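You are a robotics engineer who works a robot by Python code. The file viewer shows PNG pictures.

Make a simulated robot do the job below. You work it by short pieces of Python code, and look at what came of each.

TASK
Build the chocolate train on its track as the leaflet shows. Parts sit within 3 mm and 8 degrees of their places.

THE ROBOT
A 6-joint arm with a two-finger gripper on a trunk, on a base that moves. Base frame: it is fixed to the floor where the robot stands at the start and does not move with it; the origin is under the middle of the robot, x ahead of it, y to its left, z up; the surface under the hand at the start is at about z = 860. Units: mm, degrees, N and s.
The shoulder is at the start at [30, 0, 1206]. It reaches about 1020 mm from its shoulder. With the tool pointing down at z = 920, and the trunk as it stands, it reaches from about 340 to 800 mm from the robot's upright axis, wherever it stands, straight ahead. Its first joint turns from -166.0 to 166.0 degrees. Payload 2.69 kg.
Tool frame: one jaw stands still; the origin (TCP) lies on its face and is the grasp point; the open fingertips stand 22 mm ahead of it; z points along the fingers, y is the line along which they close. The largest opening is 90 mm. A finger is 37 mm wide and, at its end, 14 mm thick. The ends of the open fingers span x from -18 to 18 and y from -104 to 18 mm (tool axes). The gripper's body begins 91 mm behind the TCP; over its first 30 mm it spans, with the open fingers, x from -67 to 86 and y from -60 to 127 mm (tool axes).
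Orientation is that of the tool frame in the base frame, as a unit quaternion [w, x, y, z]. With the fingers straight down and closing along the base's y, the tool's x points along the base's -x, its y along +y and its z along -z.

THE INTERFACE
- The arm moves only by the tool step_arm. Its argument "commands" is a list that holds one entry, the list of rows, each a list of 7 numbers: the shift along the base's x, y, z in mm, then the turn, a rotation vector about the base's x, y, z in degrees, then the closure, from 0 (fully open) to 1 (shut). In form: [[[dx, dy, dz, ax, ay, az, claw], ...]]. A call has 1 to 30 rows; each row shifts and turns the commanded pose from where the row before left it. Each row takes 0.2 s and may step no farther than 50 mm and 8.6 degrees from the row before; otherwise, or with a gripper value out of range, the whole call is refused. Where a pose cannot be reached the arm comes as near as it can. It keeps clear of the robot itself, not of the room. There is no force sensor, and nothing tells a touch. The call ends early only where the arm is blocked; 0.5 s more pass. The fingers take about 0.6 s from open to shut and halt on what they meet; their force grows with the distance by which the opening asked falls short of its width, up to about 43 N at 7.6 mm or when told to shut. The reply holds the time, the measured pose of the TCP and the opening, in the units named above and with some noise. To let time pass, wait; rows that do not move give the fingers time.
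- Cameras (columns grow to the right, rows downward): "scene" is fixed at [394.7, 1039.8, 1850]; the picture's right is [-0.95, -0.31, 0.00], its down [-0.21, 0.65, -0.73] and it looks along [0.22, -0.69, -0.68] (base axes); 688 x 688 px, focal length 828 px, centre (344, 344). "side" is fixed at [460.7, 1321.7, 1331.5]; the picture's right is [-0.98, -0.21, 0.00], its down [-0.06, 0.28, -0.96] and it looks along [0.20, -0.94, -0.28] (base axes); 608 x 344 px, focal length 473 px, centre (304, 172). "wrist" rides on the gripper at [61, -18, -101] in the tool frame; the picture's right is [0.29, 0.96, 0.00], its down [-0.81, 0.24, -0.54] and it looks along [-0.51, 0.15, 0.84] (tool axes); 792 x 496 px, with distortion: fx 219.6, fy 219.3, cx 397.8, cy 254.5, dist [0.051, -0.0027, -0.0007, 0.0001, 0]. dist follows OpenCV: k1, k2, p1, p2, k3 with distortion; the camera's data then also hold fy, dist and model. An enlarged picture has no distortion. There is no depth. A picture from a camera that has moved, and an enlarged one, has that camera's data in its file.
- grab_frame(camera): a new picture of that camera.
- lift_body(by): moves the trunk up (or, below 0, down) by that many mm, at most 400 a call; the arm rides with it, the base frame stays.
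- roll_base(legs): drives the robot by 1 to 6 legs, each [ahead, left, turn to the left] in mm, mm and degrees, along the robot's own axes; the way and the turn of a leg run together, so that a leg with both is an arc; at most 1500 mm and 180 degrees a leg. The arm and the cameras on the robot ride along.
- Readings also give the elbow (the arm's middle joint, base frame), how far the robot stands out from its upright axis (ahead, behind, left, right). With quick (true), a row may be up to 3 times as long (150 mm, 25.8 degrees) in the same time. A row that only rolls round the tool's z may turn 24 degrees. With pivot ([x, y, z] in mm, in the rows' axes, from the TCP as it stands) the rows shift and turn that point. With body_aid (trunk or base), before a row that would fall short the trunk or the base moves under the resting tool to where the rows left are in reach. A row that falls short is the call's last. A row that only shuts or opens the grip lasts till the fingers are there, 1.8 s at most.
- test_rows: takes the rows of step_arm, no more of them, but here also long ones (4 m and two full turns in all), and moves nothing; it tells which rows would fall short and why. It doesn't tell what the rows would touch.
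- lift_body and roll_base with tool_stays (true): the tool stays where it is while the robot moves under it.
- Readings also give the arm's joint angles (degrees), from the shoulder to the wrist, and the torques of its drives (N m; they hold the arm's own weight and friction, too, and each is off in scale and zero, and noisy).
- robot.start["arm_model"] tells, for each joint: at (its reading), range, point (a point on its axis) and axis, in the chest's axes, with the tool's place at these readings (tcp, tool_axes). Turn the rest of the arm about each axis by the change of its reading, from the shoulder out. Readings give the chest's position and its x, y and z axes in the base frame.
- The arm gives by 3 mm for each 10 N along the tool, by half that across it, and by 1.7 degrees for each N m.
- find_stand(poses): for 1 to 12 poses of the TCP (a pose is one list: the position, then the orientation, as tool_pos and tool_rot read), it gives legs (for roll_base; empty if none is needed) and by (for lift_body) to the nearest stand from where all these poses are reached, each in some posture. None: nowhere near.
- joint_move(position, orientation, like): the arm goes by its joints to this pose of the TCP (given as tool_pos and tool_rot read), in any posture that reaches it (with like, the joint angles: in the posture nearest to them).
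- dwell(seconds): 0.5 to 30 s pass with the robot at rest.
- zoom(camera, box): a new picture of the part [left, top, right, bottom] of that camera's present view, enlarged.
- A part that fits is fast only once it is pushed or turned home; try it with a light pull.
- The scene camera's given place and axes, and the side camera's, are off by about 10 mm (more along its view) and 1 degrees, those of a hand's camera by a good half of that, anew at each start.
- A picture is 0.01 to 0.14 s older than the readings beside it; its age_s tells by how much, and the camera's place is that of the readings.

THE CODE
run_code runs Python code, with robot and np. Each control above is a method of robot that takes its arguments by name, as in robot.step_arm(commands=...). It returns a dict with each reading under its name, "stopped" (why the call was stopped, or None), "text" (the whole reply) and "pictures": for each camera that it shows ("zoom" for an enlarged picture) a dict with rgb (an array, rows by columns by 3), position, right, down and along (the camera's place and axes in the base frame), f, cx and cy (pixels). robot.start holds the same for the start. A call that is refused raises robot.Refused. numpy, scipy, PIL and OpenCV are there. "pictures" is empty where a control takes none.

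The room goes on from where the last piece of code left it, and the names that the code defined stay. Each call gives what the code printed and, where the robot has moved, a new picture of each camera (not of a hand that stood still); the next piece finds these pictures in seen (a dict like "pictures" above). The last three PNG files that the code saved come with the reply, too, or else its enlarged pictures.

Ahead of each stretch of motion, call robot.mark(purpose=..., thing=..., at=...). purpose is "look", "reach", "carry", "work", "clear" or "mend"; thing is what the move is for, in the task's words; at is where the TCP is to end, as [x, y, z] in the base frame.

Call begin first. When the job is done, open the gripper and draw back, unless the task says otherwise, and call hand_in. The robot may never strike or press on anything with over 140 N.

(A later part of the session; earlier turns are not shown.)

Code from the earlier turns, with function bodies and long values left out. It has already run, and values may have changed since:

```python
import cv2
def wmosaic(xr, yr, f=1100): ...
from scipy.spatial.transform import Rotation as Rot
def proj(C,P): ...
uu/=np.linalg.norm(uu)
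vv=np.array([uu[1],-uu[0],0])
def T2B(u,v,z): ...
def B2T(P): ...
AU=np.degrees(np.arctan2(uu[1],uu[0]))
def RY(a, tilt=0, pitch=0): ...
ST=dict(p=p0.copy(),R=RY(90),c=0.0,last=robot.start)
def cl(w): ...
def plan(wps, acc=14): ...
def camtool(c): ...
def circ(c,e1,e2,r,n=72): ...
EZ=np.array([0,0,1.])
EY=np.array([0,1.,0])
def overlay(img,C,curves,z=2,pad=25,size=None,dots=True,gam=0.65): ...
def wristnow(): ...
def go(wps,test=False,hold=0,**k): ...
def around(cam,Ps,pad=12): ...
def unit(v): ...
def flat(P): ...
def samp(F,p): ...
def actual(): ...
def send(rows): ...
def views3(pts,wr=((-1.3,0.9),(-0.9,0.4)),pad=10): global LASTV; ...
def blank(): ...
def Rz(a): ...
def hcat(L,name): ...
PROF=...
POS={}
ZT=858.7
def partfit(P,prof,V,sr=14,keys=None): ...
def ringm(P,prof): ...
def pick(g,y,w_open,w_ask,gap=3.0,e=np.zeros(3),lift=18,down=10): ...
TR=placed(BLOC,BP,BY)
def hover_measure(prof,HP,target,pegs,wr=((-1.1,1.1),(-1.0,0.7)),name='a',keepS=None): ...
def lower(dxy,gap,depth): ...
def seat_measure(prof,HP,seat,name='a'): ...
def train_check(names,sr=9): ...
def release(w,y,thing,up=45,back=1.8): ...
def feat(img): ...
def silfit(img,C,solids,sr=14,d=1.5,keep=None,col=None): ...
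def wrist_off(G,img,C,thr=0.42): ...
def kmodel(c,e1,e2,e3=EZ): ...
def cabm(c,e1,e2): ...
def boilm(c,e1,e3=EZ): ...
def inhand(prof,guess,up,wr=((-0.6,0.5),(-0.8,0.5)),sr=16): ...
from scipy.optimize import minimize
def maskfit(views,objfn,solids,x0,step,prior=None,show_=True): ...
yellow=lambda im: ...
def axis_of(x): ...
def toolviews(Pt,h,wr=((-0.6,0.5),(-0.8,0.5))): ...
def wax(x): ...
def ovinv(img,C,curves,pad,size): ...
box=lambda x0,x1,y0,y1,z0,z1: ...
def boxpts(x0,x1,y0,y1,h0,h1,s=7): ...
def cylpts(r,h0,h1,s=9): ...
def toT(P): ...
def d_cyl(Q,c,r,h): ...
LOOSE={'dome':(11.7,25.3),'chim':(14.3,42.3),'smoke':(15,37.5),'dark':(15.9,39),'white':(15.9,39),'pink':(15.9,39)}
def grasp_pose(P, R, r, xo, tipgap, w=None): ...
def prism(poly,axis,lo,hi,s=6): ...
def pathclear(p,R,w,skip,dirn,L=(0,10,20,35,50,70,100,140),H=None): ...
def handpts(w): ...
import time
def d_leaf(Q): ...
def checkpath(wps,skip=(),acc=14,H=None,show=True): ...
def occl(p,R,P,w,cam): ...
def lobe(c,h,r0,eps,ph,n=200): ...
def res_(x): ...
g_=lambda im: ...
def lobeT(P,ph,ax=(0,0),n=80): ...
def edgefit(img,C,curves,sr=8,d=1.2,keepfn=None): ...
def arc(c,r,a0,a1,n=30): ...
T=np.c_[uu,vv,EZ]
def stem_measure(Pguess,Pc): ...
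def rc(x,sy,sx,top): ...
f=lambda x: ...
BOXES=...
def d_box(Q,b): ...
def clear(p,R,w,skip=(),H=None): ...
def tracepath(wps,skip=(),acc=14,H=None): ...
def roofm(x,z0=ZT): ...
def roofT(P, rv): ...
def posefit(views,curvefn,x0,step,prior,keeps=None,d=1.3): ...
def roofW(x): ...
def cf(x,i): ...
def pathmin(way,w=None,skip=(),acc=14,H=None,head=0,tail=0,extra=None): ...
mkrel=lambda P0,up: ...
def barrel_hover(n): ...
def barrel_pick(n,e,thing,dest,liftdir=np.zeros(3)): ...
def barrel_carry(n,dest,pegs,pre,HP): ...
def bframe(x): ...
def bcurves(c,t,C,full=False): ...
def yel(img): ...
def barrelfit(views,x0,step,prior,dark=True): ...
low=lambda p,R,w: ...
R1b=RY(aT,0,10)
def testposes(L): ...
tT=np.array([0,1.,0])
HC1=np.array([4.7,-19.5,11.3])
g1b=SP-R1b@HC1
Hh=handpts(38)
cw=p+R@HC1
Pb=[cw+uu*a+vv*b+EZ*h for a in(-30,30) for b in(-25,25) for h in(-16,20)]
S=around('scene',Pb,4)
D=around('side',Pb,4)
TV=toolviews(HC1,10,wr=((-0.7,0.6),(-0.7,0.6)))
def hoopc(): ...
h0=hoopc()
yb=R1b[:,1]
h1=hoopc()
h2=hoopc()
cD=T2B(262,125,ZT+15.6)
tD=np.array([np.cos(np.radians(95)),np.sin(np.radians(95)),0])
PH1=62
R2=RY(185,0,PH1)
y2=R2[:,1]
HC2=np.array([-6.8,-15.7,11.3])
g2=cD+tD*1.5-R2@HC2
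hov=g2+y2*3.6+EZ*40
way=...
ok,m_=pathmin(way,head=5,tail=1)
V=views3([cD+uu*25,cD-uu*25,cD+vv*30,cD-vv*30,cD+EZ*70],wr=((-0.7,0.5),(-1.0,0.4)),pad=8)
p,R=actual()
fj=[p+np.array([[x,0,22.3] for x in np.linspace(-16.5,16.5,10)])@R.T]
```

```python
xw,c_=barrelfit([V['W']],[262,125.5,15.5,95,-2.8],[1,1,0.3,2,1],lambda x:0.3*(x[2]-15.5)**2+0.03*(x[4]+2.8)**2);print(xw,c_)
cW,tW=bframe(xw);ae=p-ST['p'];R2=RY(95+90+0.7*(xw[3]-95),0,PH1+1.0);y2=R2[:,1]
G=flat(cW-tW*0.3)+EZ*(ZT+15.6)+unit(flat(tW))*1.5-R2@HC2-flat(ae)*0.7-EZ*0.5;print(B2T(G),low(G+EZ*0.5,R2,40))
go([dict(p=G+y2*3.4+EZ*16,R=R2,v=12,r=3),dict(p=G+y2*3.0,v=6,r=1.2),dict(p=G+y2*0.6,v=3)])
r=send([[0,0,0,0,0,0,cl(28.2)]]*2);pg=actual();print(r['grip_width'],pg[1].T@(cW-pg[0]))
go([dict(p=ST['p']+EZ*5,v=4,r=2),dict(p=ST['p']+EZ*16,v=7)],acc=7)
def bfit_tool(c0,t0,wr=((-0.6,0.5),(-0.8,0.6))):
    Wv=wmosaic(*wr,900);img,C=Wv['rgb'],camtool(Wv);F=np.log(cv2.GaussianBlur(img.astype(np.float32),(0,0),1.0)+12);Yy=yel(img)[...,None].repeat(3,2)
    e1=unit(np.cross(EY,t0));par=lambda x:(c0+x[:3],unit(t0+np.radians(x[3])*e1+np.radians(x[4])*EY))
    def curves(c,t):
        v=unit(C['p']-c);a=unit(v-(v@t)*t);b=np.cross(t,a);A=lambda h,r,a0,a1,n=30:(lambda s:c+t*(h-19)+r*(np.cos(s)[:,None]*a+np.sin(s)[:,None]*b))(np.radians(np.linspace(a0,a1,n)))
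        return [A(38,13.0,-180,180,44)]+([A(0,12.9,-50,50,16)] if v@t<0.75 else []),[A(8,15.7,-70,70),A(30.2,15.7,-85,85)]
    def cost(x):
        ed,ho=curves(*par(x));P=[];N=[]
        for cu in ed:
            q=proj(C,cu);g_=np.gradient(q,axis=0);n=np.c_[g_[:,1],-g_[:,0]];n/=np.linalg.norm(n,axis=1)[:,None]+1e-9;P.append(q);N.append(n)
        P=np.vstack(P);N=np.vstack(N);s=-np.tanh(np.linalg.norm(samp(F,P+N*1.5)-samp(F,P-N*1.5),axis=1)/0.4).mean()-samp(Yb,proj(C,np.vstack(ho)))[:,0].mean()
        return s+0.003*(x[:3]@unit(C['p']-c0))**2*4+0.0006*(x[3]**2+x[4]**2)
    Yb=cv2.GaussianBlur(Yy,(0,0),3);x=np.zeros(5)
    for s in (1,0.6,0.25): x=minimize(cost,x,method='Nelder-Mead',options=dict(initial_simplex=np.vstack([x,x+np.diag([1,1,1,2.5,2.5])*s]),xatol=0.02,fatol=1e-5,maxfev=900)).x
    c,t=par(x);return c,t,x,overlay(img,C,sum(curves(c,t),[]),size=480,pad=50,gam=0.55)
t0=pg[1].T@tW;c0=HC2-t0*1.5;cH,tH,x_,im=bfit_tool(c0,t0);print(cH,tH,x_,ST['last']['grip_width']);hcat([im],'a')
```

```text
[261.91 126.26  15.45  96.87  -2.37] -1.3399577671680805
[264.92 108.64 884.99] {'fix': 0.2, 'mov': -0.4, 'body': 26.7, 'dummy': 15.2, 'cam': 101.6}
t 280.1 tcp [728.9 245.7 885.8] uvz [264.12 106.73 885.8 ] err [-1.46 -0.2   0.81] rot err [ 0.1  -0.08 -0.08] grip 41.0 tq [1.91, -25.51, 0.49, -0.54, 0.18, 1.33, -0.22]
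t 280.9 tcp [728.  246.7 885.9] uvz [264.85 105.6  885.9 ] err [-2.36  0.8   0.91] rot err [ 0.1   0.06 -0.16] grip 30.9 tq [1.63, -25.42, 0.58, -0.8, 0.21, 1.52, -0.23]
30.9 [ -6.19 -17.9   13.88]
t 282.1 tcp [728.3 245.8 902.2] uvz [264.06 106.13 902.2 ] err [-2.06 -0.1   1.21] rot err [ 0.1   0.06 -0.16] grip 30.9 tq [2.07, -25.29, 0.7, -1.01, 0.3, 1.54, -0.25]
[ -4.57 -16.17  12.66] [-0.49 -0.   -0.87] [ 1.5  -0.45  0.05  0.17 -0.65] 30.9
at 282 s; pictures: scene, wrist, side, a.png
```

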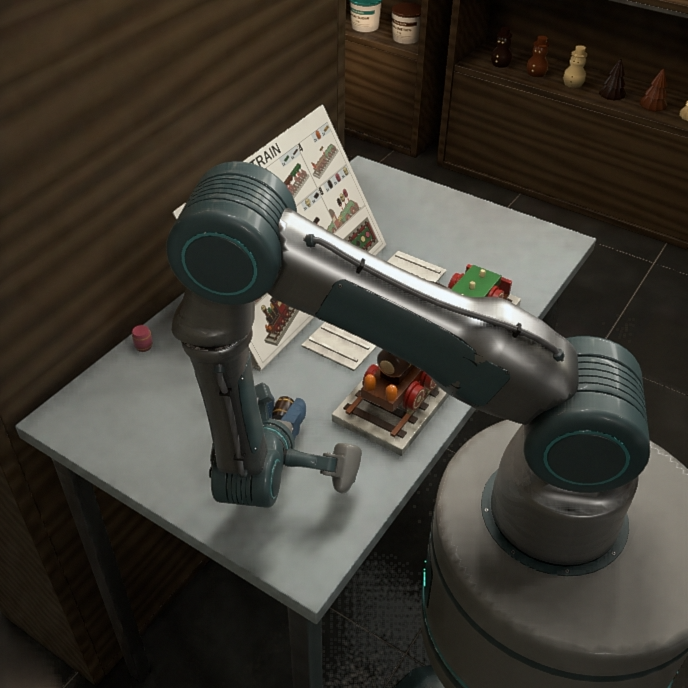

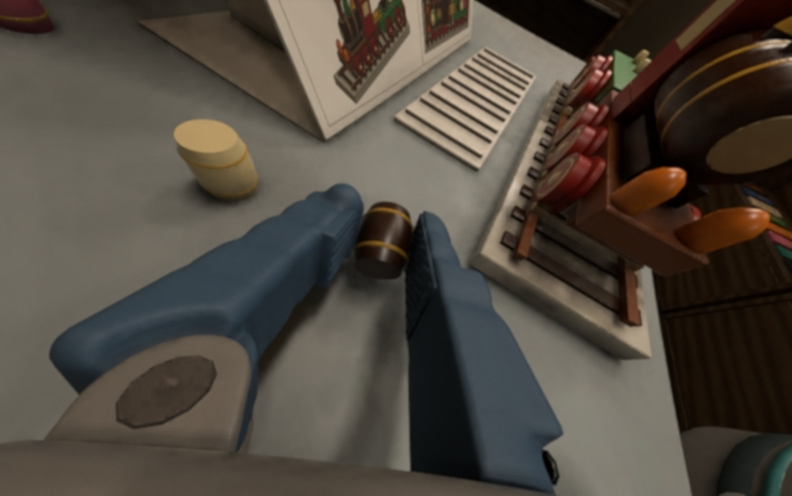

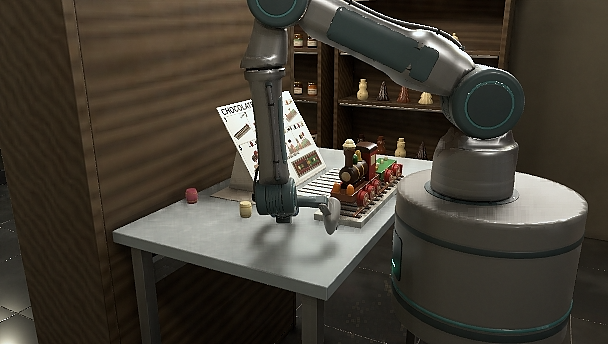

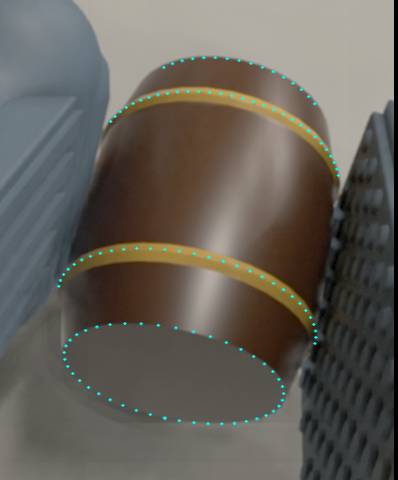

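```python
cH0,tH0=cH.copy(),tH.copy()
def upright(tH,a):
    R=RY(a,0,-np.degrees(np.arctan2(-tH[0],-tH[2])));ax=np.cross(R@tH,EZ);return Rot.from_rotvec(ax).as_matrix()@R
R3=upright(tH,AU+90);print(R3@tH)
def heldH(c,t,w=31):
    H=handpts(w);e1=unit(np.cross(EY,t));e2=np.cross(t,e1);H['part']=np.vstack([circ(c+t*(h-19),e1,e2,r,16) for r,h in PROF['barrel']]);return H
LOOSE.pop('dark')
way=[dict(p=T2B(250,122,924),R=RY(178,0,25),v=34,r=10),dict(p=T2B(228,140,932),R=R3,v=34)]
ok,m_=pathmin(way,acc=8,H=heldH(cH,tH));assert ok and m_>10
robot.mark(purpose='mend',thing='dark barrel',at=T2B(228,140,932).tolist())
go(way,acc=8)
cH,tH,x_,im=bfit_tool(cH0,tH0);print(cH,tH,x_,ST['last']['grip_width'],ST['last']['joint angles'])
p,R=actual();cw=p+R@cH;tw=R@tH;S=around('scene',[cw-EZ*20,cw+EZ*20],14);D=around('side',[cw-EZ*20,cw+EZ*20],10)
hcat([im]+[overlay(*v,ringm(cw-EZ*19,PROF['barrel']),size=480,pad=35,gam=0.55) for v in(S,D)],'a')
```

```text
[ 0. -0.  1.]
20 rows every row is in reach [(0.0, 'dummy', 'stack', 16), (0.0, 'dummy', 'stack', 17), (0.0, 'dummy', 'stack', 17), (0.0, 'dummy', 'stack', 18)]
Traceback (most recent call last):
  File "code136", line 9, in <module>
    ok,m_=pathmin(way,acc=8,H=heldH(cH,tH));assert ok and m_>10
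                                                   ^^^^^^^^^^^^
AssertionError
at 282 s; pictures: scene, wrist, side
```

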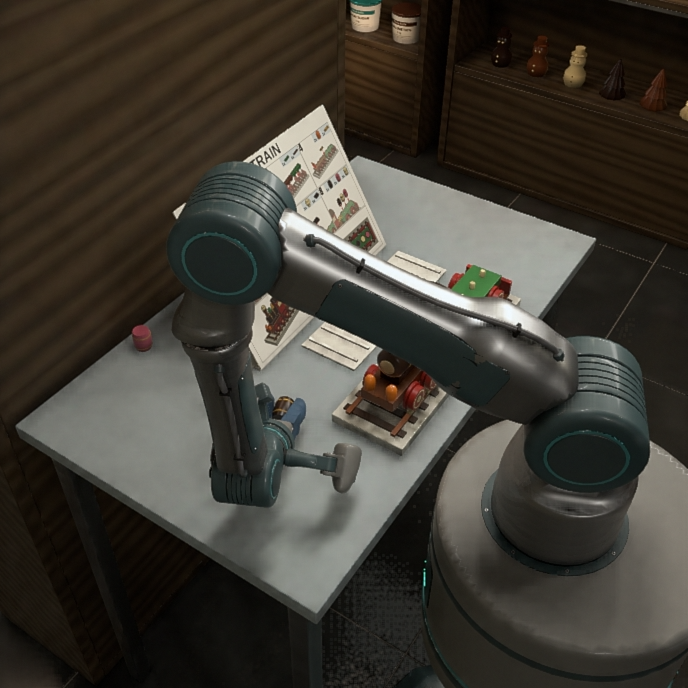

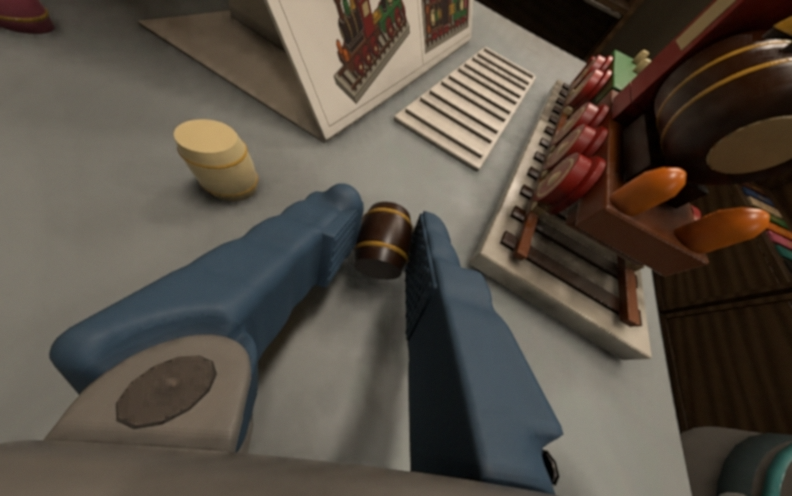

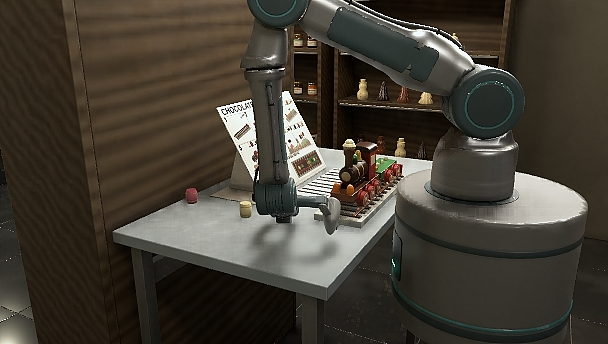

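```python
way=[dict(p=T2B(256,140,928),R=RY(178,0,25),v=34,r=10),dict(p=T2B(236,172,948),R=R3,v=34)]
HP=cH-tH*19;tgt=TR['G3']+EZ*10-R3@HP
way2=[dict(p=T2B(-50,172,965),v=30,r=60),dict(p=tgt+EZ*36+vv*40,v=28,r=34),dict(p=tgt+EZ*13,v=16,r=7),dict(p=tgt,v=8)]
Hh=heldH(cH,tH)
ok,m_=pathmin(way,acc=8,H=Hh)
sv_=dict(ST);ST['p']=way[-1]['p'];ST['R']=R3
rows=plan(way2,acc=8);p_=ST['p'].copy()
for i,r in enumerate(rows):
    p_=p_+np.array(r[:3]);c=clear(p_,R3,0,(),Hh);print(i,np.round(B2T(p_)),{k:v for k,v in c.items() if v[0]<28})
ST.update(sv_)
assert ok and m_>10
robot.mark(purpose='mend',thing='dark barrel',at=T2B(236,172,948).tolist())
go(way,acc=8)
cH,tH,x_,im=bfit_tool(cH0,tH0);print(cH,tH,x_,ST['last']['grip_width'],ST['last']['joint angles'])
p,R=actual();cw=p+R@cH;tw=R@tH;S=around('scene',[cw-EZ*20,cw+EZ*20],14);D=around('side',[cw-EZ*20,cw+EZ*20],10)
hcat([im]+[overlay(*v,ringm(cw-EZ*19,PROF['barrel']),size=480,pad=35,gam=0.55) for v in(S,D)],'a')
```

```text
20 rows every row is in reach [(15.4, 'mov', 'table', 0), (15.7, 'mov', 'table', 0), (16.5, 'mov', 'table', 1), (17.3, 'mov', 'table', 1)]
0 [229. 172. 948.] {'dummy': (22.4, 'boiler')}
1 [215. 172. 949.] {'dummy': (18.4, 'boiler')}
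2 [193. 172. 951.] {'dummy': (16.0, 'boiler')}
3 [164. 172. 952.] {'dummy': (16.0, 'boiler')}
4 [135. 172. 954.] {'dummy': (16.0, 'boiler')}
5 [105. 172. 956.] {'dummy': (16.3, 'boiler')}
6 [ 76. 172. 958.] {'dummy': (16.0, 'cab')}
7 [ 47. 172. 959.] {'dummy': (16.0, 'cab')}
8 [ 17. 172. 961.] {'dummy': (18.7, 'cab')}
9 [-12. 170. 963.] {}
10 [-38. 159. 969.] {}
11 [-57. 140. 976.] {}
12 [-67. 117. 985.] {}
13 [-75.  92. 994.] {}
14 [ -83.   67. 1003.] {}
15 [ -90.   43. 1011.] {}
16 [ -95.   24. 1014.] {}
17 [ -96.    9. 1010.] {}
18 [ -97.   -5. 1003.] {}
19 [-97. -15. 996.] {'fix': (22.1, 'wagon'), 'mov': (23.3, 'wagon'), 'part': (22.9, 'wagon')}
20 [-97. -17. 988.] {'fix': (14.6, 'wagon'), 'mov': (15.8, 'wagon'), 'part': (15.4, 'wagon')}
21 [-97. -17. 983.] {'fix': (9.0, 'wagon'), 'mov': (10.2, 'wagon'), 'part': (9.8, 'wagon')}
t 287.4 tcp [783.  200.4 947.4] uvz [234.77 170.9  947.4 ] err [-1.39 -0.9  -0.6 ] rot err [ 0.22 -0.01 -0.27] grip 30.9 tq [1.21, -27.54, 0.65, -6.61, 0.55, 0.71, -0.19]
[ -4.49 -16.16  12.89] [-0.5   0.   -0.87] [0.07 0.01 0.23 0.3  0.06] 30.9 [37.1, 44.6, 0.0, 106.9, 39.1, 47.3, -143.0]
at 287 s; pictures: scene, wrist, side, a.png
```

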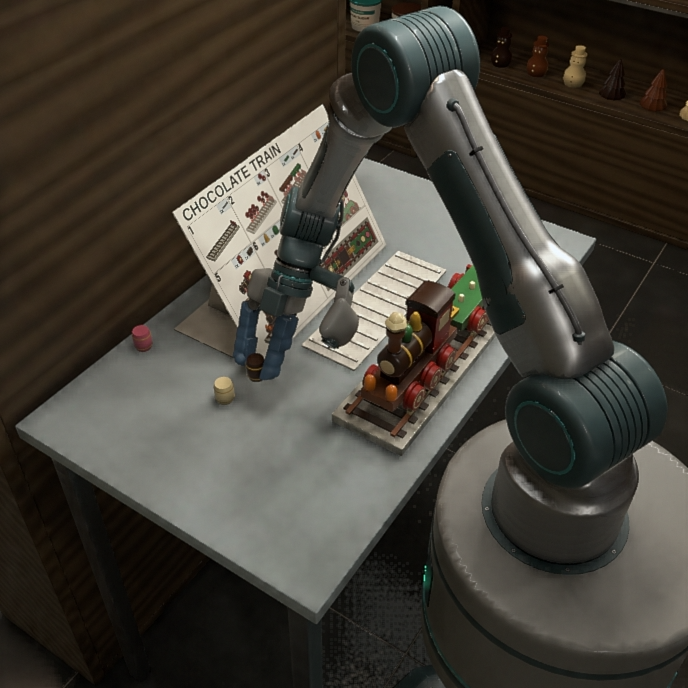

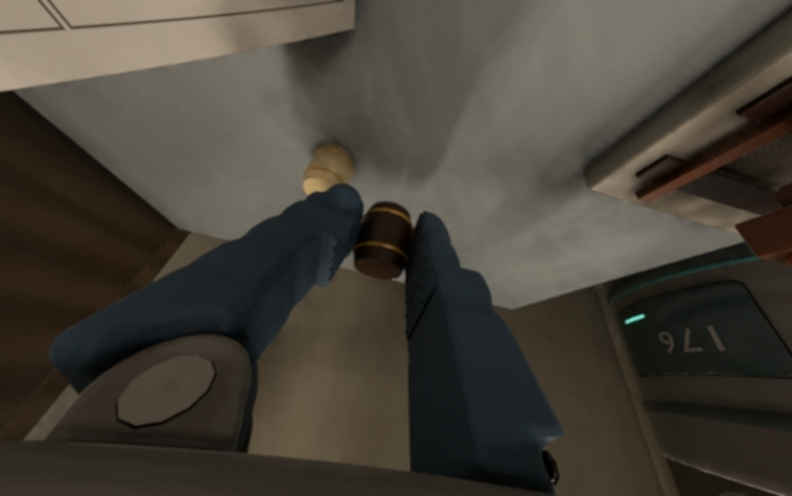

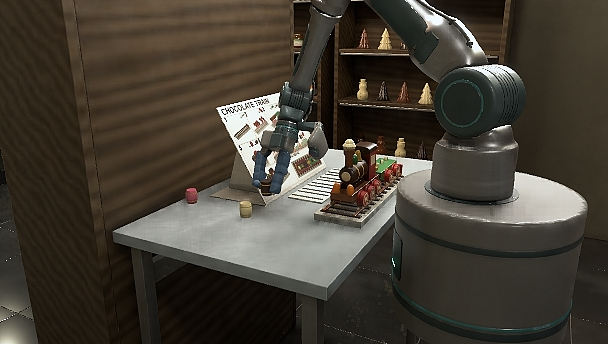

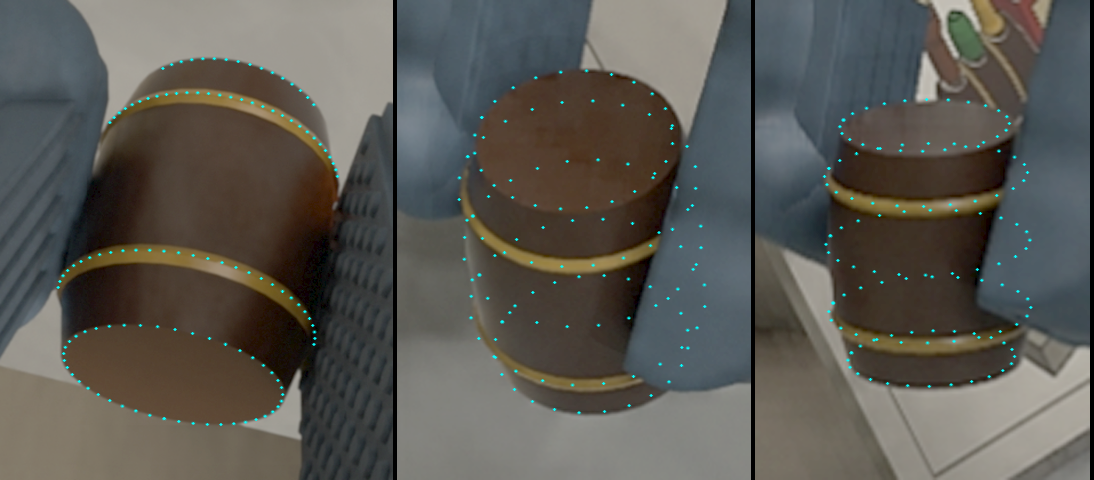

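```python
HP=cH-tH*19;tgt=TR['G3']+EZ*10-R3@HP
way2=[dict(p=T2B(-50,177,962),v=27,r=60),dict(p=tgt+EZ*34+vv*40,v=26,r=34),dict(p=tgt+EZ*13,v=16,r=7),dict(p=tgt,v=8)]
ok,m_=pathmin(way2,acc=7,H=Hh,tail=3);assert ok and m_>12
robot.mark(purpose='carry',thing='dark barrel',at=(tgt-EZ*21).tolist())
go(way2,acc=7)
print('grip',ST['last']['grip_width'])
cH,tH,x_,im=bfit_tool(cH0,tH0);print(cH,tH,x_);HP=cH-tH*19
Pw,Pa,Pf=hover_measure(PROF['barrel'],HP,TR['G3'],['G3','G2','G4'],wr=((-0.7,0.7),(-1.1,0.5)))
```

```text
24 rows every row is in reach [(16.8, 'dummy', 'boiler', 2), (16.9, 'dummy', 'boiler', 3), (17.1, 'dummy', 'boiler', 3), (17.3, 'dummy', 'boiler', 4)]
t 292.6 tcp [511.3 -68.4 984.6] uvz [-96.4  -19.89 984.6 ] err [-2.69  0.83  1.82] rot err [ 0.29 -0.1  -0.29] grip 30.9 tq [1.3, -29.88, 0.56, -8.0, 0.26, 0.81, -0.14]
grip 30.9
[ -4.36 -16.29  12.56] [-0.5   0.   -0.87] [ 0.21 -0.12 -0.1   0.12  0.21]
G3 [2.33 0.37] 0.55; G2 [1.91 0.52] 0.62; G4 [-3.21  1.44] 0.09; S [1.2 3.8] 0.47; D [1.2 3. ] 0.45; 
part-target: reading [-0.4  -1.81 11.54] wrist [-2.52 -2.26 11.54] fixed [-0.97 -2.2   9.93]
at 293 s; pictures: scene, wrist, side, a.png
```

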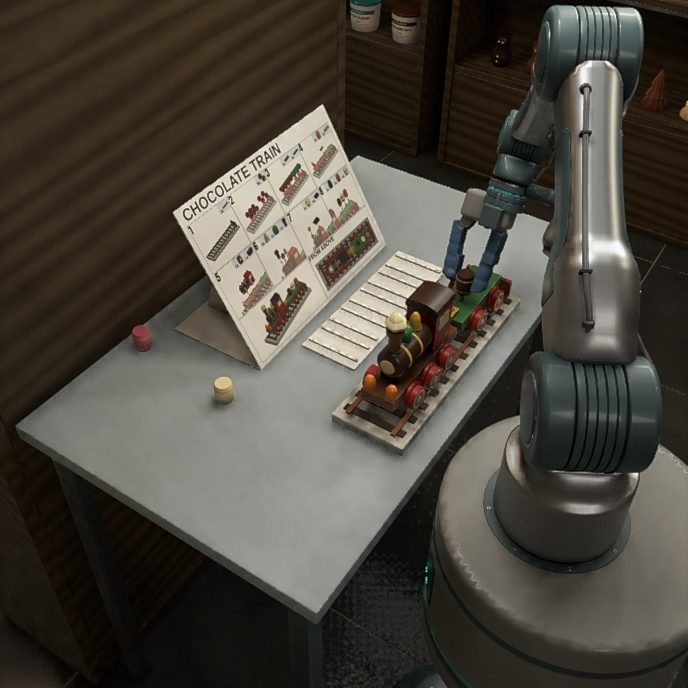

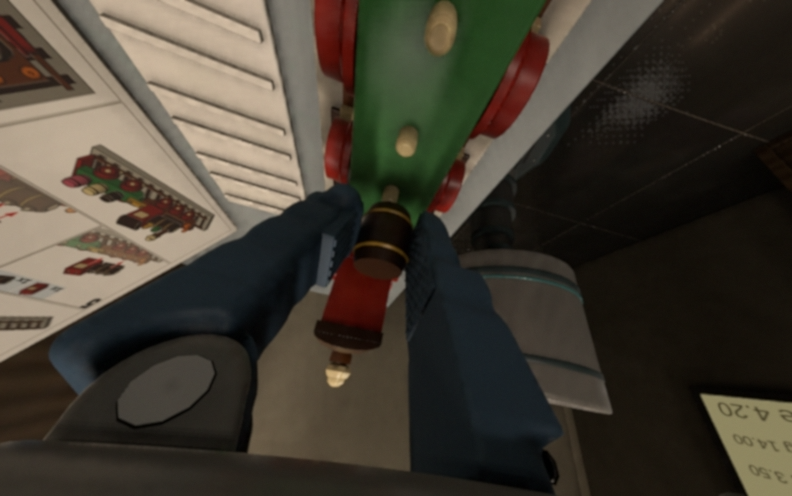

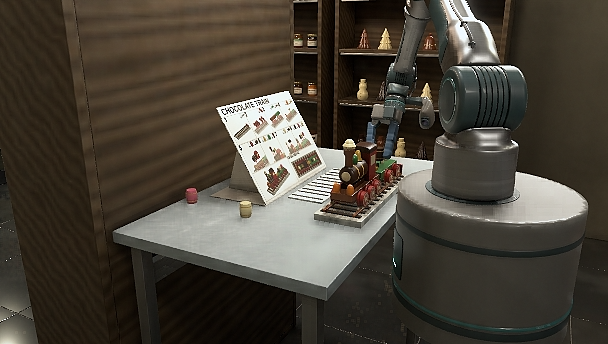

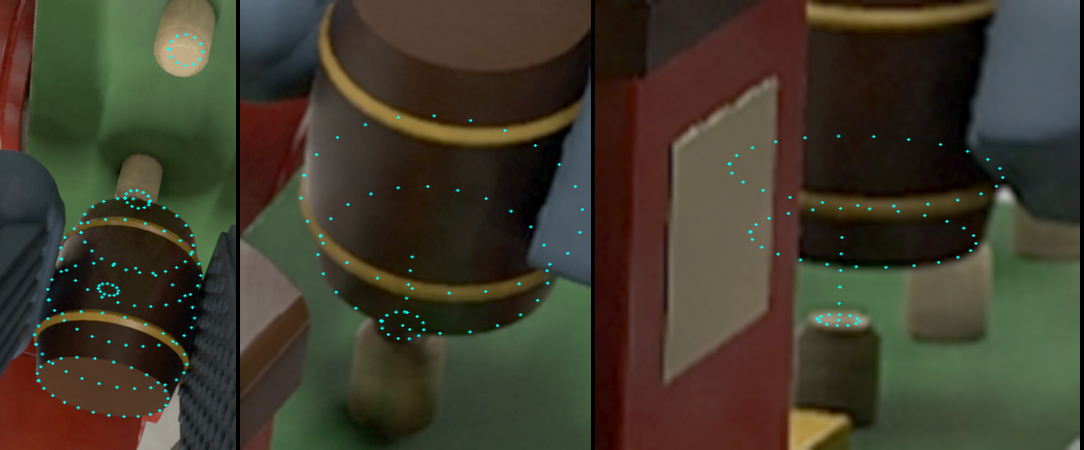

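```python
seat=TR['G3']-EZ*11.6
lower(uu*0.7+vv*2.0,10.0,11.4)
Pf=seat_measure(PROF['barrel'],HP,seat);print(bfit_tool(cH0,tH0)[:3])
```

```text
t 294.0 tcp [515.3 -67.  962.2] uvz [-93.99 -16.4  962.2 ] err [-0.8   2.09  0.82] rot err [ 0.31  0.06 -0.25] grip 30.9 tq [1.97, -29.91, 0.37, -7.86, 0.37, 0.82, -0.25]
[ 4. -0.] 0.35; [-5.  -1.6] 0.41; part-seat: reading [1.87 1.02 0.92] fixed [1.95 1.73 1.35]
(array([ -4.24, -16.21,  12.64]), array([-0.5 ,  0.  , -0.86]), array([ 0.33, -0.05, -0.02,  0.58,  0.13]))
at 294 s; pictures: scene, wrist, side, a.png
```

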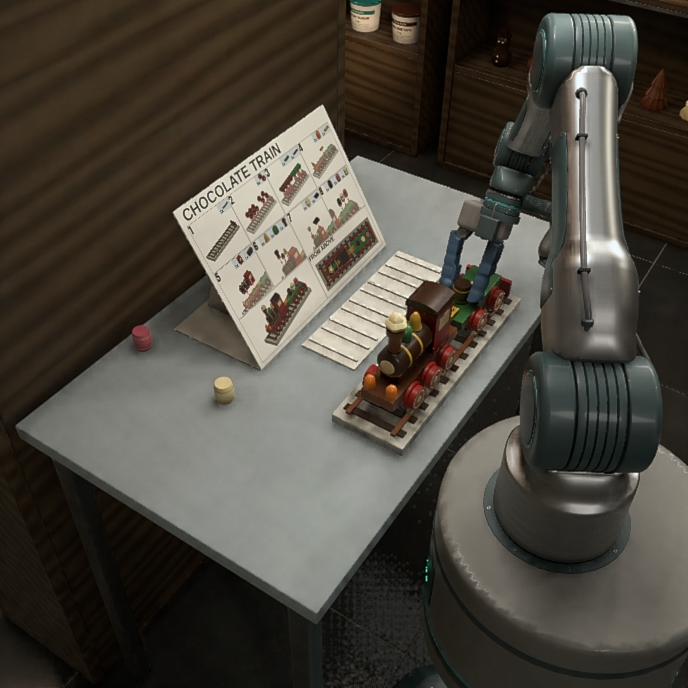

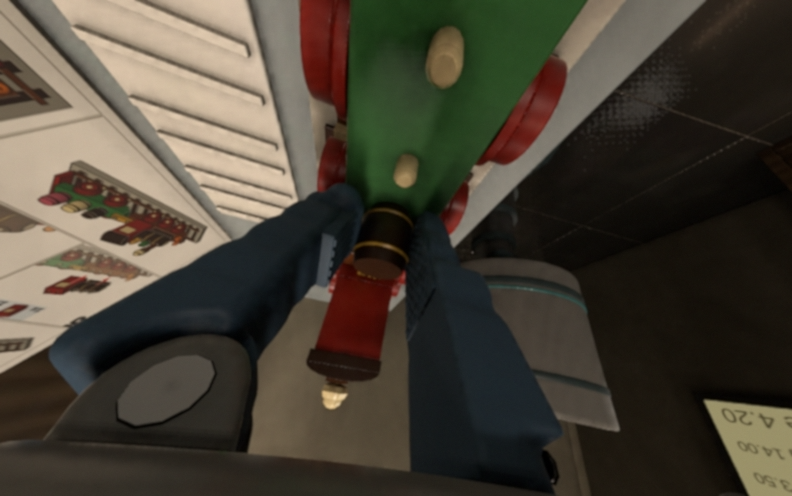

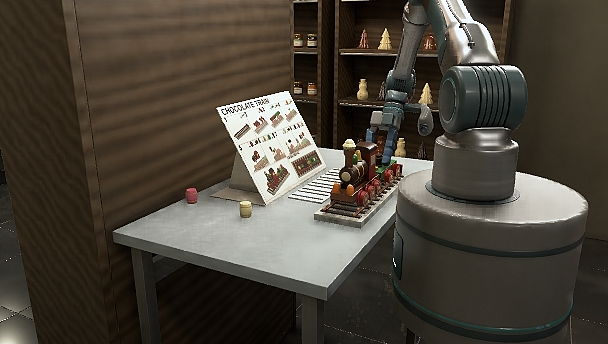

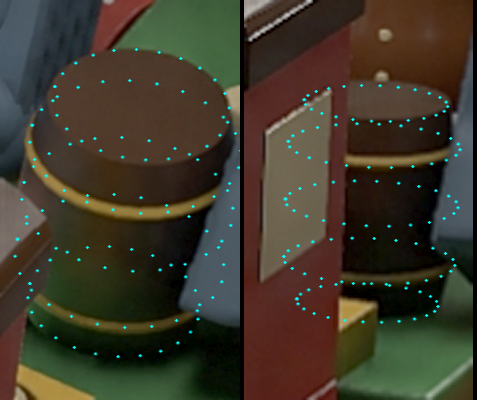

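```python
BOXES['dark']=(-102,-70.5,-16.7,14.9,971.5)
HC=np.array([0,-15.7,12.3])
for a in (130,140,150,160):
    R=RY(a,0,-29);g=POS['white']+EZ*19-R@HC;print(a,pathclear(g+R[:,1]*3.4,R,40,('white','table'),EZ,(0,20,40,70)),low(g,R,31))
Rg=RY(140,0,-29);yg=Rg[:,1];g=POS['white']+EZ*19-Rg@HC;hov=g+yg*3.4+EZ*44
yb=unit(flat(ST['R'][:,1]))
way=[dict(p=T2B(-60,110,1025),r=50),dict(p=T2B(190,165,1022),R=RY(148,0,-29),r=60),dict(p=hov+EZ*40,R=Rg,r=30),dict(p=hov,v=24)]
c0_=ST['c'];ST['c']=cl(40);ok,m_=pathmin(mkrel(ST['p'],56)+way,head=6,tail=2);ST['c']=c0_
assert ok and m_>10
release(40,yb,'dark barrel',up=56)
robot.mark(purpose='reach',thing='cream barrel',at=g.tolist())
go(mkrel(ST['p'],56)+way)
pf,ae=barrel_hover('white')
S=around('scene',[seat,seat+EZ*38],12);D=around('side',[seat,seat+EZ*38],10)
hcat([overlay(*v,ringm(seat,PROF['barrel']),size=420,pad=35,gam=0.5) for v in(S,D)],'b')
```

```text
130 {'fix': (78.4, 'leaf', 0), 'mov': (19.9, 'leaf', 0), 'body': (39.5, 'leaf', 0), 'dummy': (93.1, 'chassis', 0), 'cam': (66.2, 'leaf', 0)} {'fix': 1.3, 'mov': 2.5, 'body': 92.5, 'dummy': 100.3, 'cam': 68.9}
140 {'fix': (71.6, 'leaf', 0), 'mov': (17.4, 'leaf', 0), 'body': (28.1, 'leaf', 0), 'dummy': (74.2, 'chassis', 0), 'cam': (52.6, 'leaf', 0)} {'fix': 1.3, 'mov': 2.5, 'body': 92.5, 'dummy': 100.3, 'cam': 68.9}
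150 {'fix': (64.3, 'leaf', 0), 'mov': (14.8, 'leaf', 0), 'body': (17.4, 'leaf', 0), 'dummy': (54.0, 'chassis', 0), 'cam': (36.5, 'leaf', 0)} {'fix': 1.3, 'mov': 2.5, 'body': 92.5, 'dummy': 100.3, 'cam': 68.9}
160 {'fix': (56.8, 'leaf', 0), 'mov': (17.5, 'leaf', 0), 'body': (11.7, 'leaf', 0), 'dummy': (47.2, 'chassis', 0), 'cam': (17.1, 'leaf', 0)} {'fix': 1.3, 'mov': 2.5, 'body': 92.5, 'dummy': 100.3, 'cam': 68.9}
19 rows every row is in reach [(28.2, 'dummy', 'stack', 12), (28.8, 'fix', 'dark', 6), (29.0, 'dummy', 'stack', 11), (29.9, 'dummy', 'stack', 12)]
t 294.8 tcp [515.4 -69.  961.1] uvz [-95.89 -15.78 961.1 ] err [-0.7   0.09 -0.28] rot err [ 0.32  0.03 -0.18] grip 39.7 tq [1.57, -29.8, 0.58, -7.71, 0.37, 0.82, -0.18]
t 299.0 tcp [836.8 226.6 934.3] uvz [274.28 215.84 934.3 ] err [-0.68  2.06  1.84] rot err [0.13 0.04 0.03] grip 39.7 tq [1.85, -26.8, 0.55, -6.72, 0.48, 0.58, -0.19]
 W[-10.8, 5.6]0.43 d=[1.05 2.06] S[0.2, 0.2]0.28 d=[ 0.03 -0.09] D[-0.2, -0.4]0.47 d=[-0.36  0.35]
arm err [ 1.58 -0.64  1.21]
at 299 s; pictures: scene, wrist, side, a.png, b.png
```

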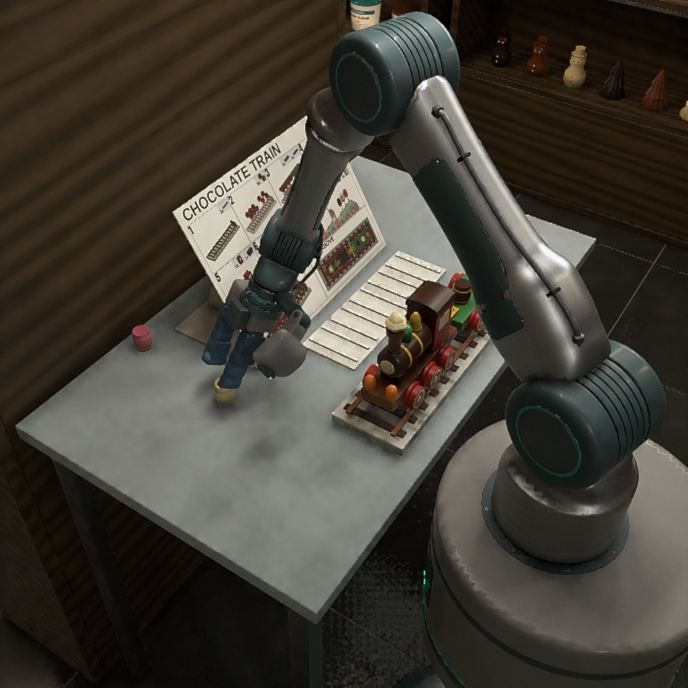

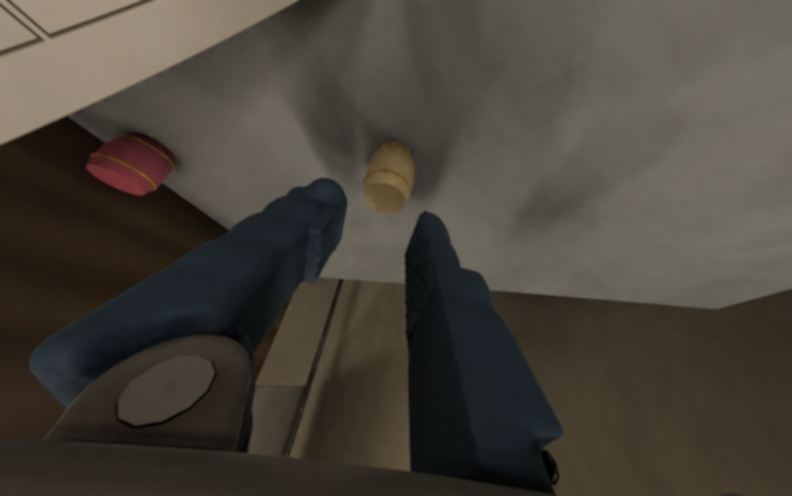

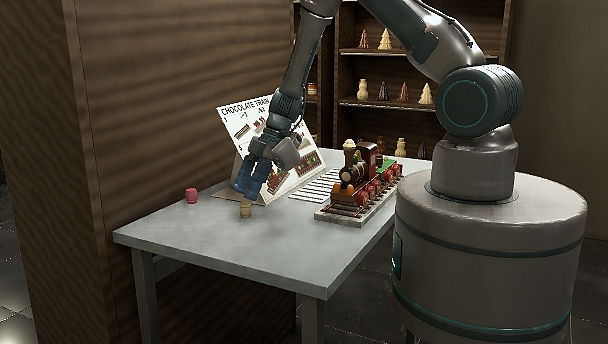

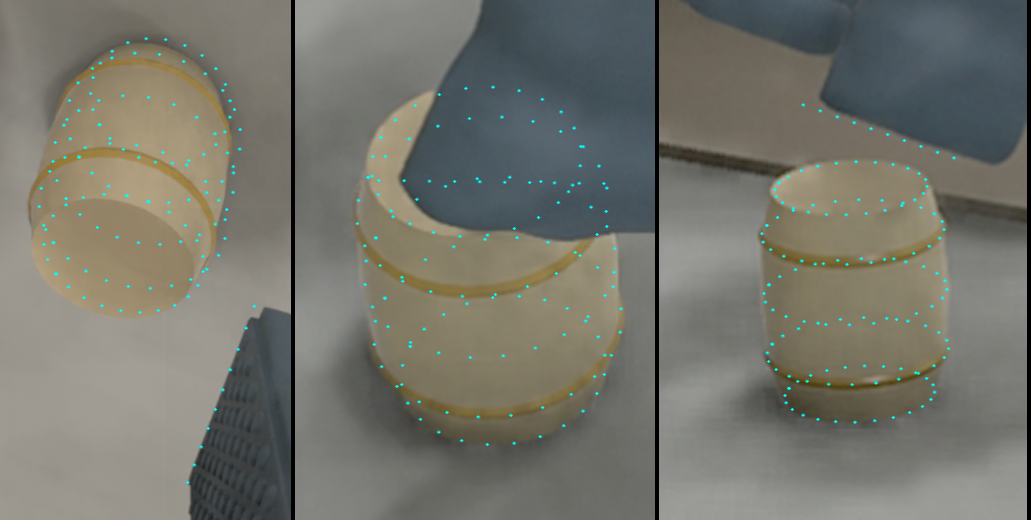

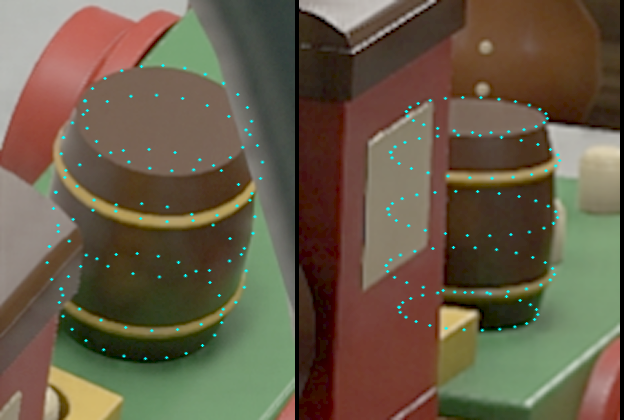

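```python
def barrel_pick2(n,e,thing,dest,liftdir=np.zeros(3)):
    w,pg=pick(g,yg,40,28.2,gap=3.0,e=e,down=24)
    c0=pg[1].T@(POS[n]+EZ*19-pg[0]);c0[1]=-16.1;t0=pg[1].T@EZ;print(w,'expected in hand',c0,t0)
    robot.mark(purpose='carry',thing=thing,at=(TR[dest]+EZ*18-vv*16-uu*6).tolist())
    go([dict(p=ST['p']+EZ*5,v=4,r=2),dict(p=ST['p']+EZ*20+liftdir,v=8)],acc=7)
    c,t,x_,im=bfit_tool(c0,t0);print(c,t,x_,ST['last']['grip_width'])
    p,R=actual();cw=p+R@c;S=around('scene',[cw-EZ*20,cw+EZ*20],14);D=around('side',[cw-EZ*20,cw+EZ*20],10)
    hcat([im]+[overlay(*v,ringm(cw-EZ*19,PROF['barrel']),size=480,pad=35,gam=0.55) for v in(S,D)],'a');return c,t
cH0,tH0=barrel_pick2('white',uu*0.4-vv*2.2+EZ*0.9,'cream barrel','G2')
```

```text
t 300.6 tcp [840.1 222.5 889.4] uvz [271.2 220.1 889.4] err [-1.62  0.8   1.84] rot err [0.13 0.04 0.03] grip 39.7 tq [1.92, -28.01, 0.46, -5.79, 0.39, 0.71, -0.16]
t 301.4 tcp [839.8 222.2 889.2] uvz [270.84 219.89 889.2 ] err [-1.92  0.5   1.64] rot err [0.23 0.09 0.06] grip 30.3 tq [1.71, -27.74, 0.28, -5.63, 0.36, 0.62, -0.22]
30.3 expected in hand [  0.15 -16.1   12.79] [-0.49  0.   -0.87]
t 302.6 tcp [840.3 221.5 908.1] uvz [270.29 220.56 908.1 ] err [-1.42 -0.2   0.54] rot err [0.13 0.04 0.03] grip 30.3 tq [1.58, -27.28, 0.49, -6.75, 0.37, 0.76, -0.16]
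[ -0.   -16.42  11.28] [-0.48  0.01 -0.88] [-0.16 -0.32 -1.51 -0.65  0.21] 30.3
at 303 s; pictures: scene, wrist, side, a.png
```

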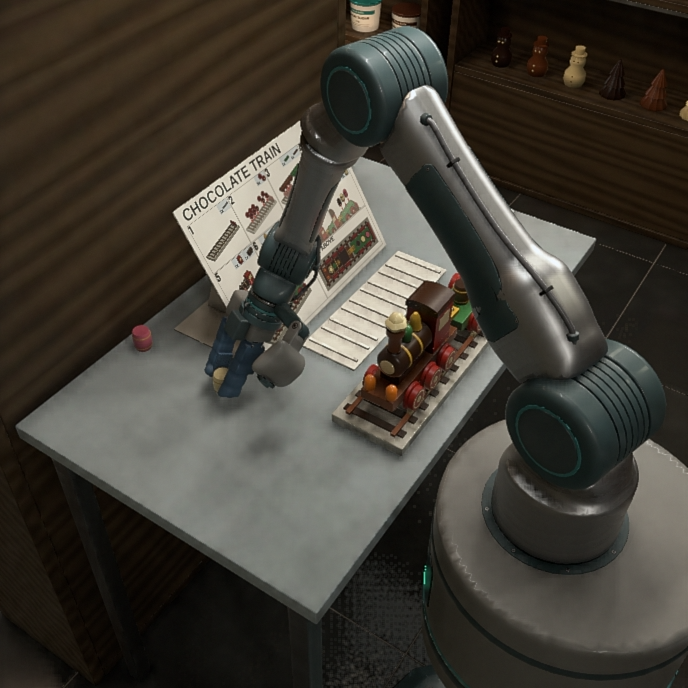

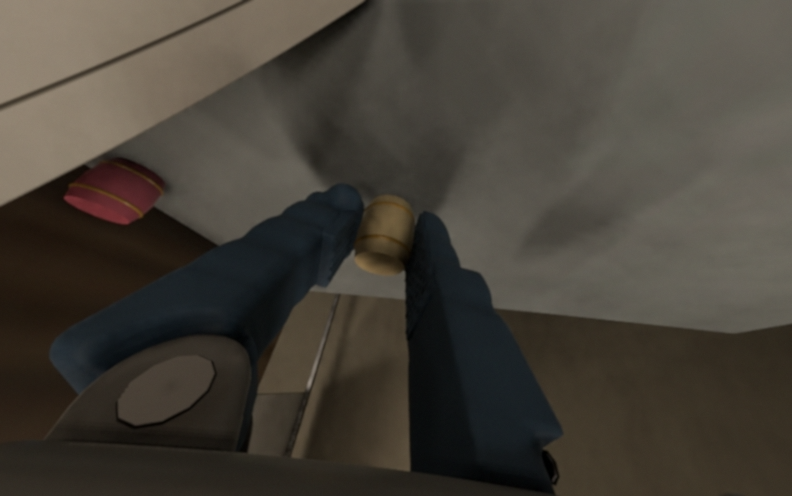

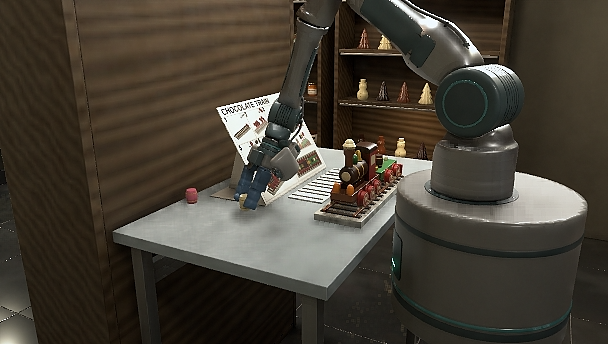

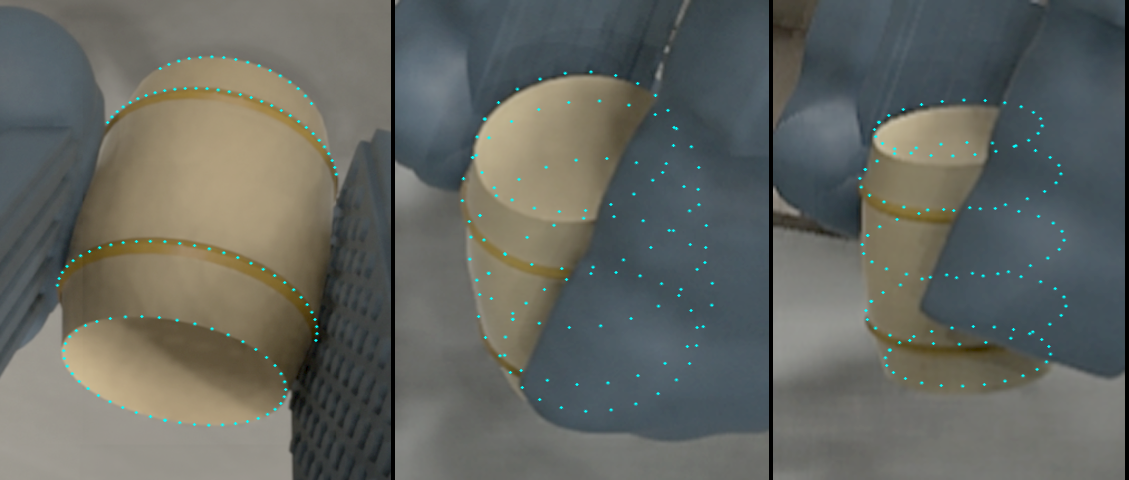

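```python
LOOSE.pop('white')
cH0=np.array([-0.3,-16.3,12.0]);R3=RY(AU+90,0,-29);HP=cH0-tH0*19;tgt=TR['G2']+EZ*10-R3@HP
way=[dict(p=T2B(240,182,950),R=RY(152,0,-29),v=22,r=25),dict(p=T2B(120,179,956),R=R3,v=27,r=20),dict(p=T2B(-95,177,964),v=27,r=60),dict(p=tgt+EZ*38+vv*42,v=26,r=34),dict(p=tgt+EZ*14,v=16,r=7),dict(p=tgt,v=8)]
ok,m_=pathmin(way,acc=7,H=heldH(cH0,tH0),tail=4);print(testposes([(w['p'],w.get('R',R3)) for w in way]+[(tgt-EZ*22,R3)]));assert ok and m_>9
go(way,acc=7)
print('grip',ST['last']['grip_width'],ST['last']['joint angles'])
cH,tH,x_,im=bfit_tool(cH0,tH0);print(cH,tH,x_)
Pw,Pa,Pf=hover_measure(PROF['barrel'],HP,TR['G2'],['G2','G1'],wr=((-0.7,0.7),(-1.1,0.5)))
```

```text
28 rows every row is in reach [(17.7, 'part', 'dark', 23), (21.0, 'mov', 'leaf', 0), (21.5, 'mov', 'leaf', 0), (21.6, 'part', 'dark', 23)]
every row is in reach
t 308.5 tcp [ 501.4 -104.9  984.8] uvz [-134.22  -19.77  984.8 ] err [-2.51  0.    0.65] rot err [ 0.06  0.28 -0.35] grip 29.9 tq [1.68, -30.78, 0.44, -8.44, 0.26, 0.79, -0.13]
grip 29.9 [77.1, 50.8, 0.0, 84.0, 14.1, 71.5, -158.8]
[ -0.06 -16.15  11.26] [-0.47  0.03 -0.88] [ 0.24  0.15 -0.74 -0.53  1.24]
G2 [2.1  0.17] 0.55; G1 [1.84 0.32] 0.57; S [-0.   4.4] 0.39; D [-0.2  2.6] 0.6; 
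part-target: reading [-0.44 -2.64 10.93] wrist [-2.41 -2.89 10.93] fixed [-0.19 -2.81  9.62]
at 308 s; pictures: scene, wrist, side, a.png
```

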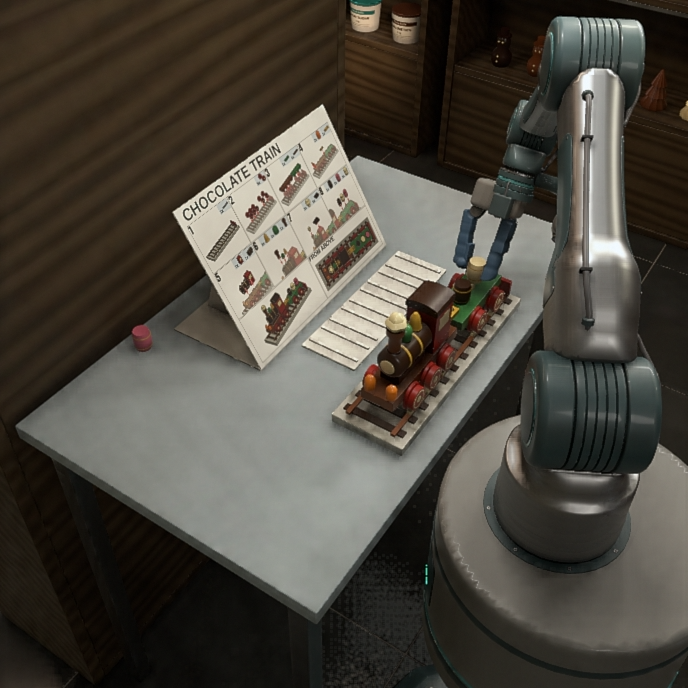

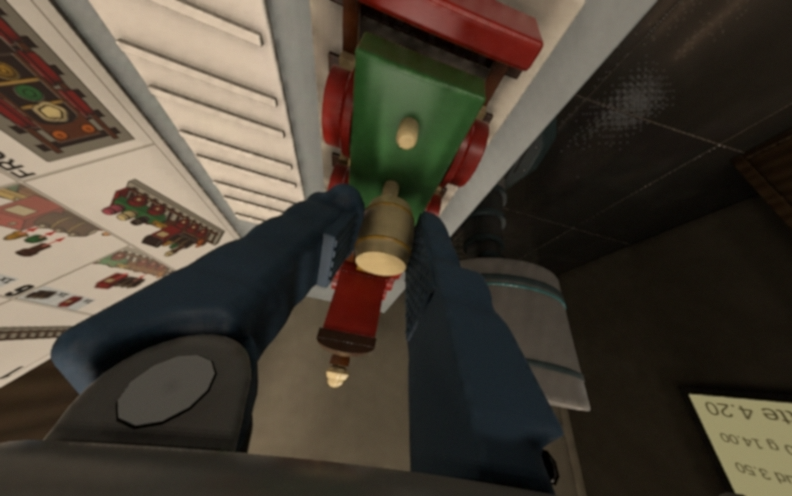

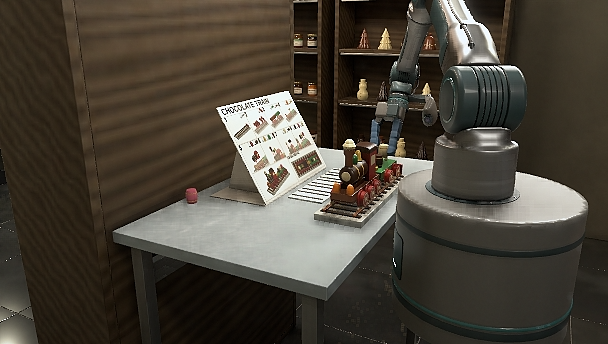

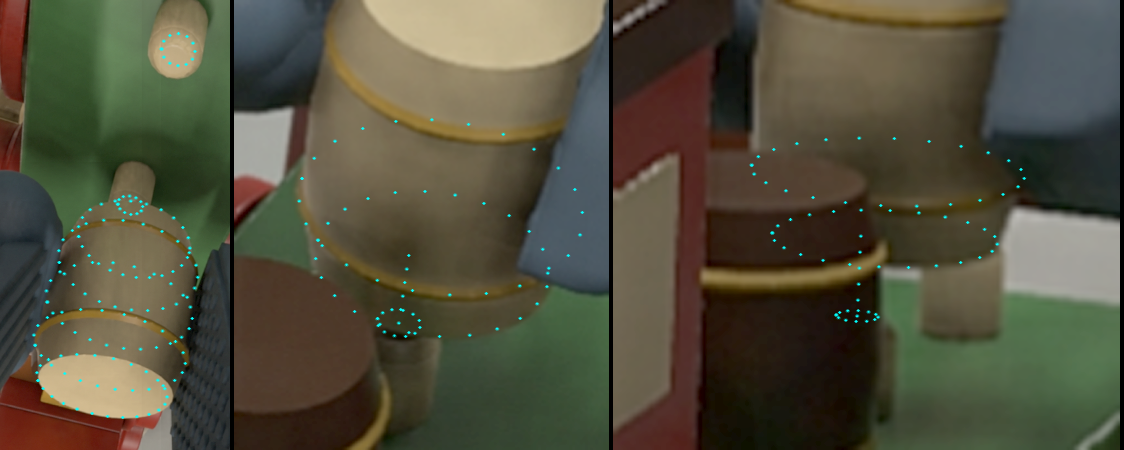

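```python
seat=TR['G2']-EZ*11.6
lower(uu*0.1+vv*2.1,9.8,11.6)
Pf=seat_measure(PROF['barrel'],HP,seat);print(bfit_tool(cH0,tH0)[:3])
```

```text
t 310.0 tcp [ 505.3 -105.1  963.9] uvz [-133.38  -15.95  963.9 ] err [-0.66  0.26  1.15] rot err [ 0.06  0.28 -0.35] grip 29.9 tq [1.83, -30.44, 0.5, -8.04, 0.31, 0.79, -0.22]
[5.  2.4] 0.36; [-2.4  1.6] 0.43; part-seat: reading [0.52 1.13 1.06] fixed [-0.89  1.45 -0.41]
(array([ -0.21, -16.17,  11.5 ]), array([-0.47,  0.03, -0.88]), array([ 0.09,  0.13, -0.5 , -0.56,  1.35]))
at 310 s; pictures: scene, wrist, side, a.png
```

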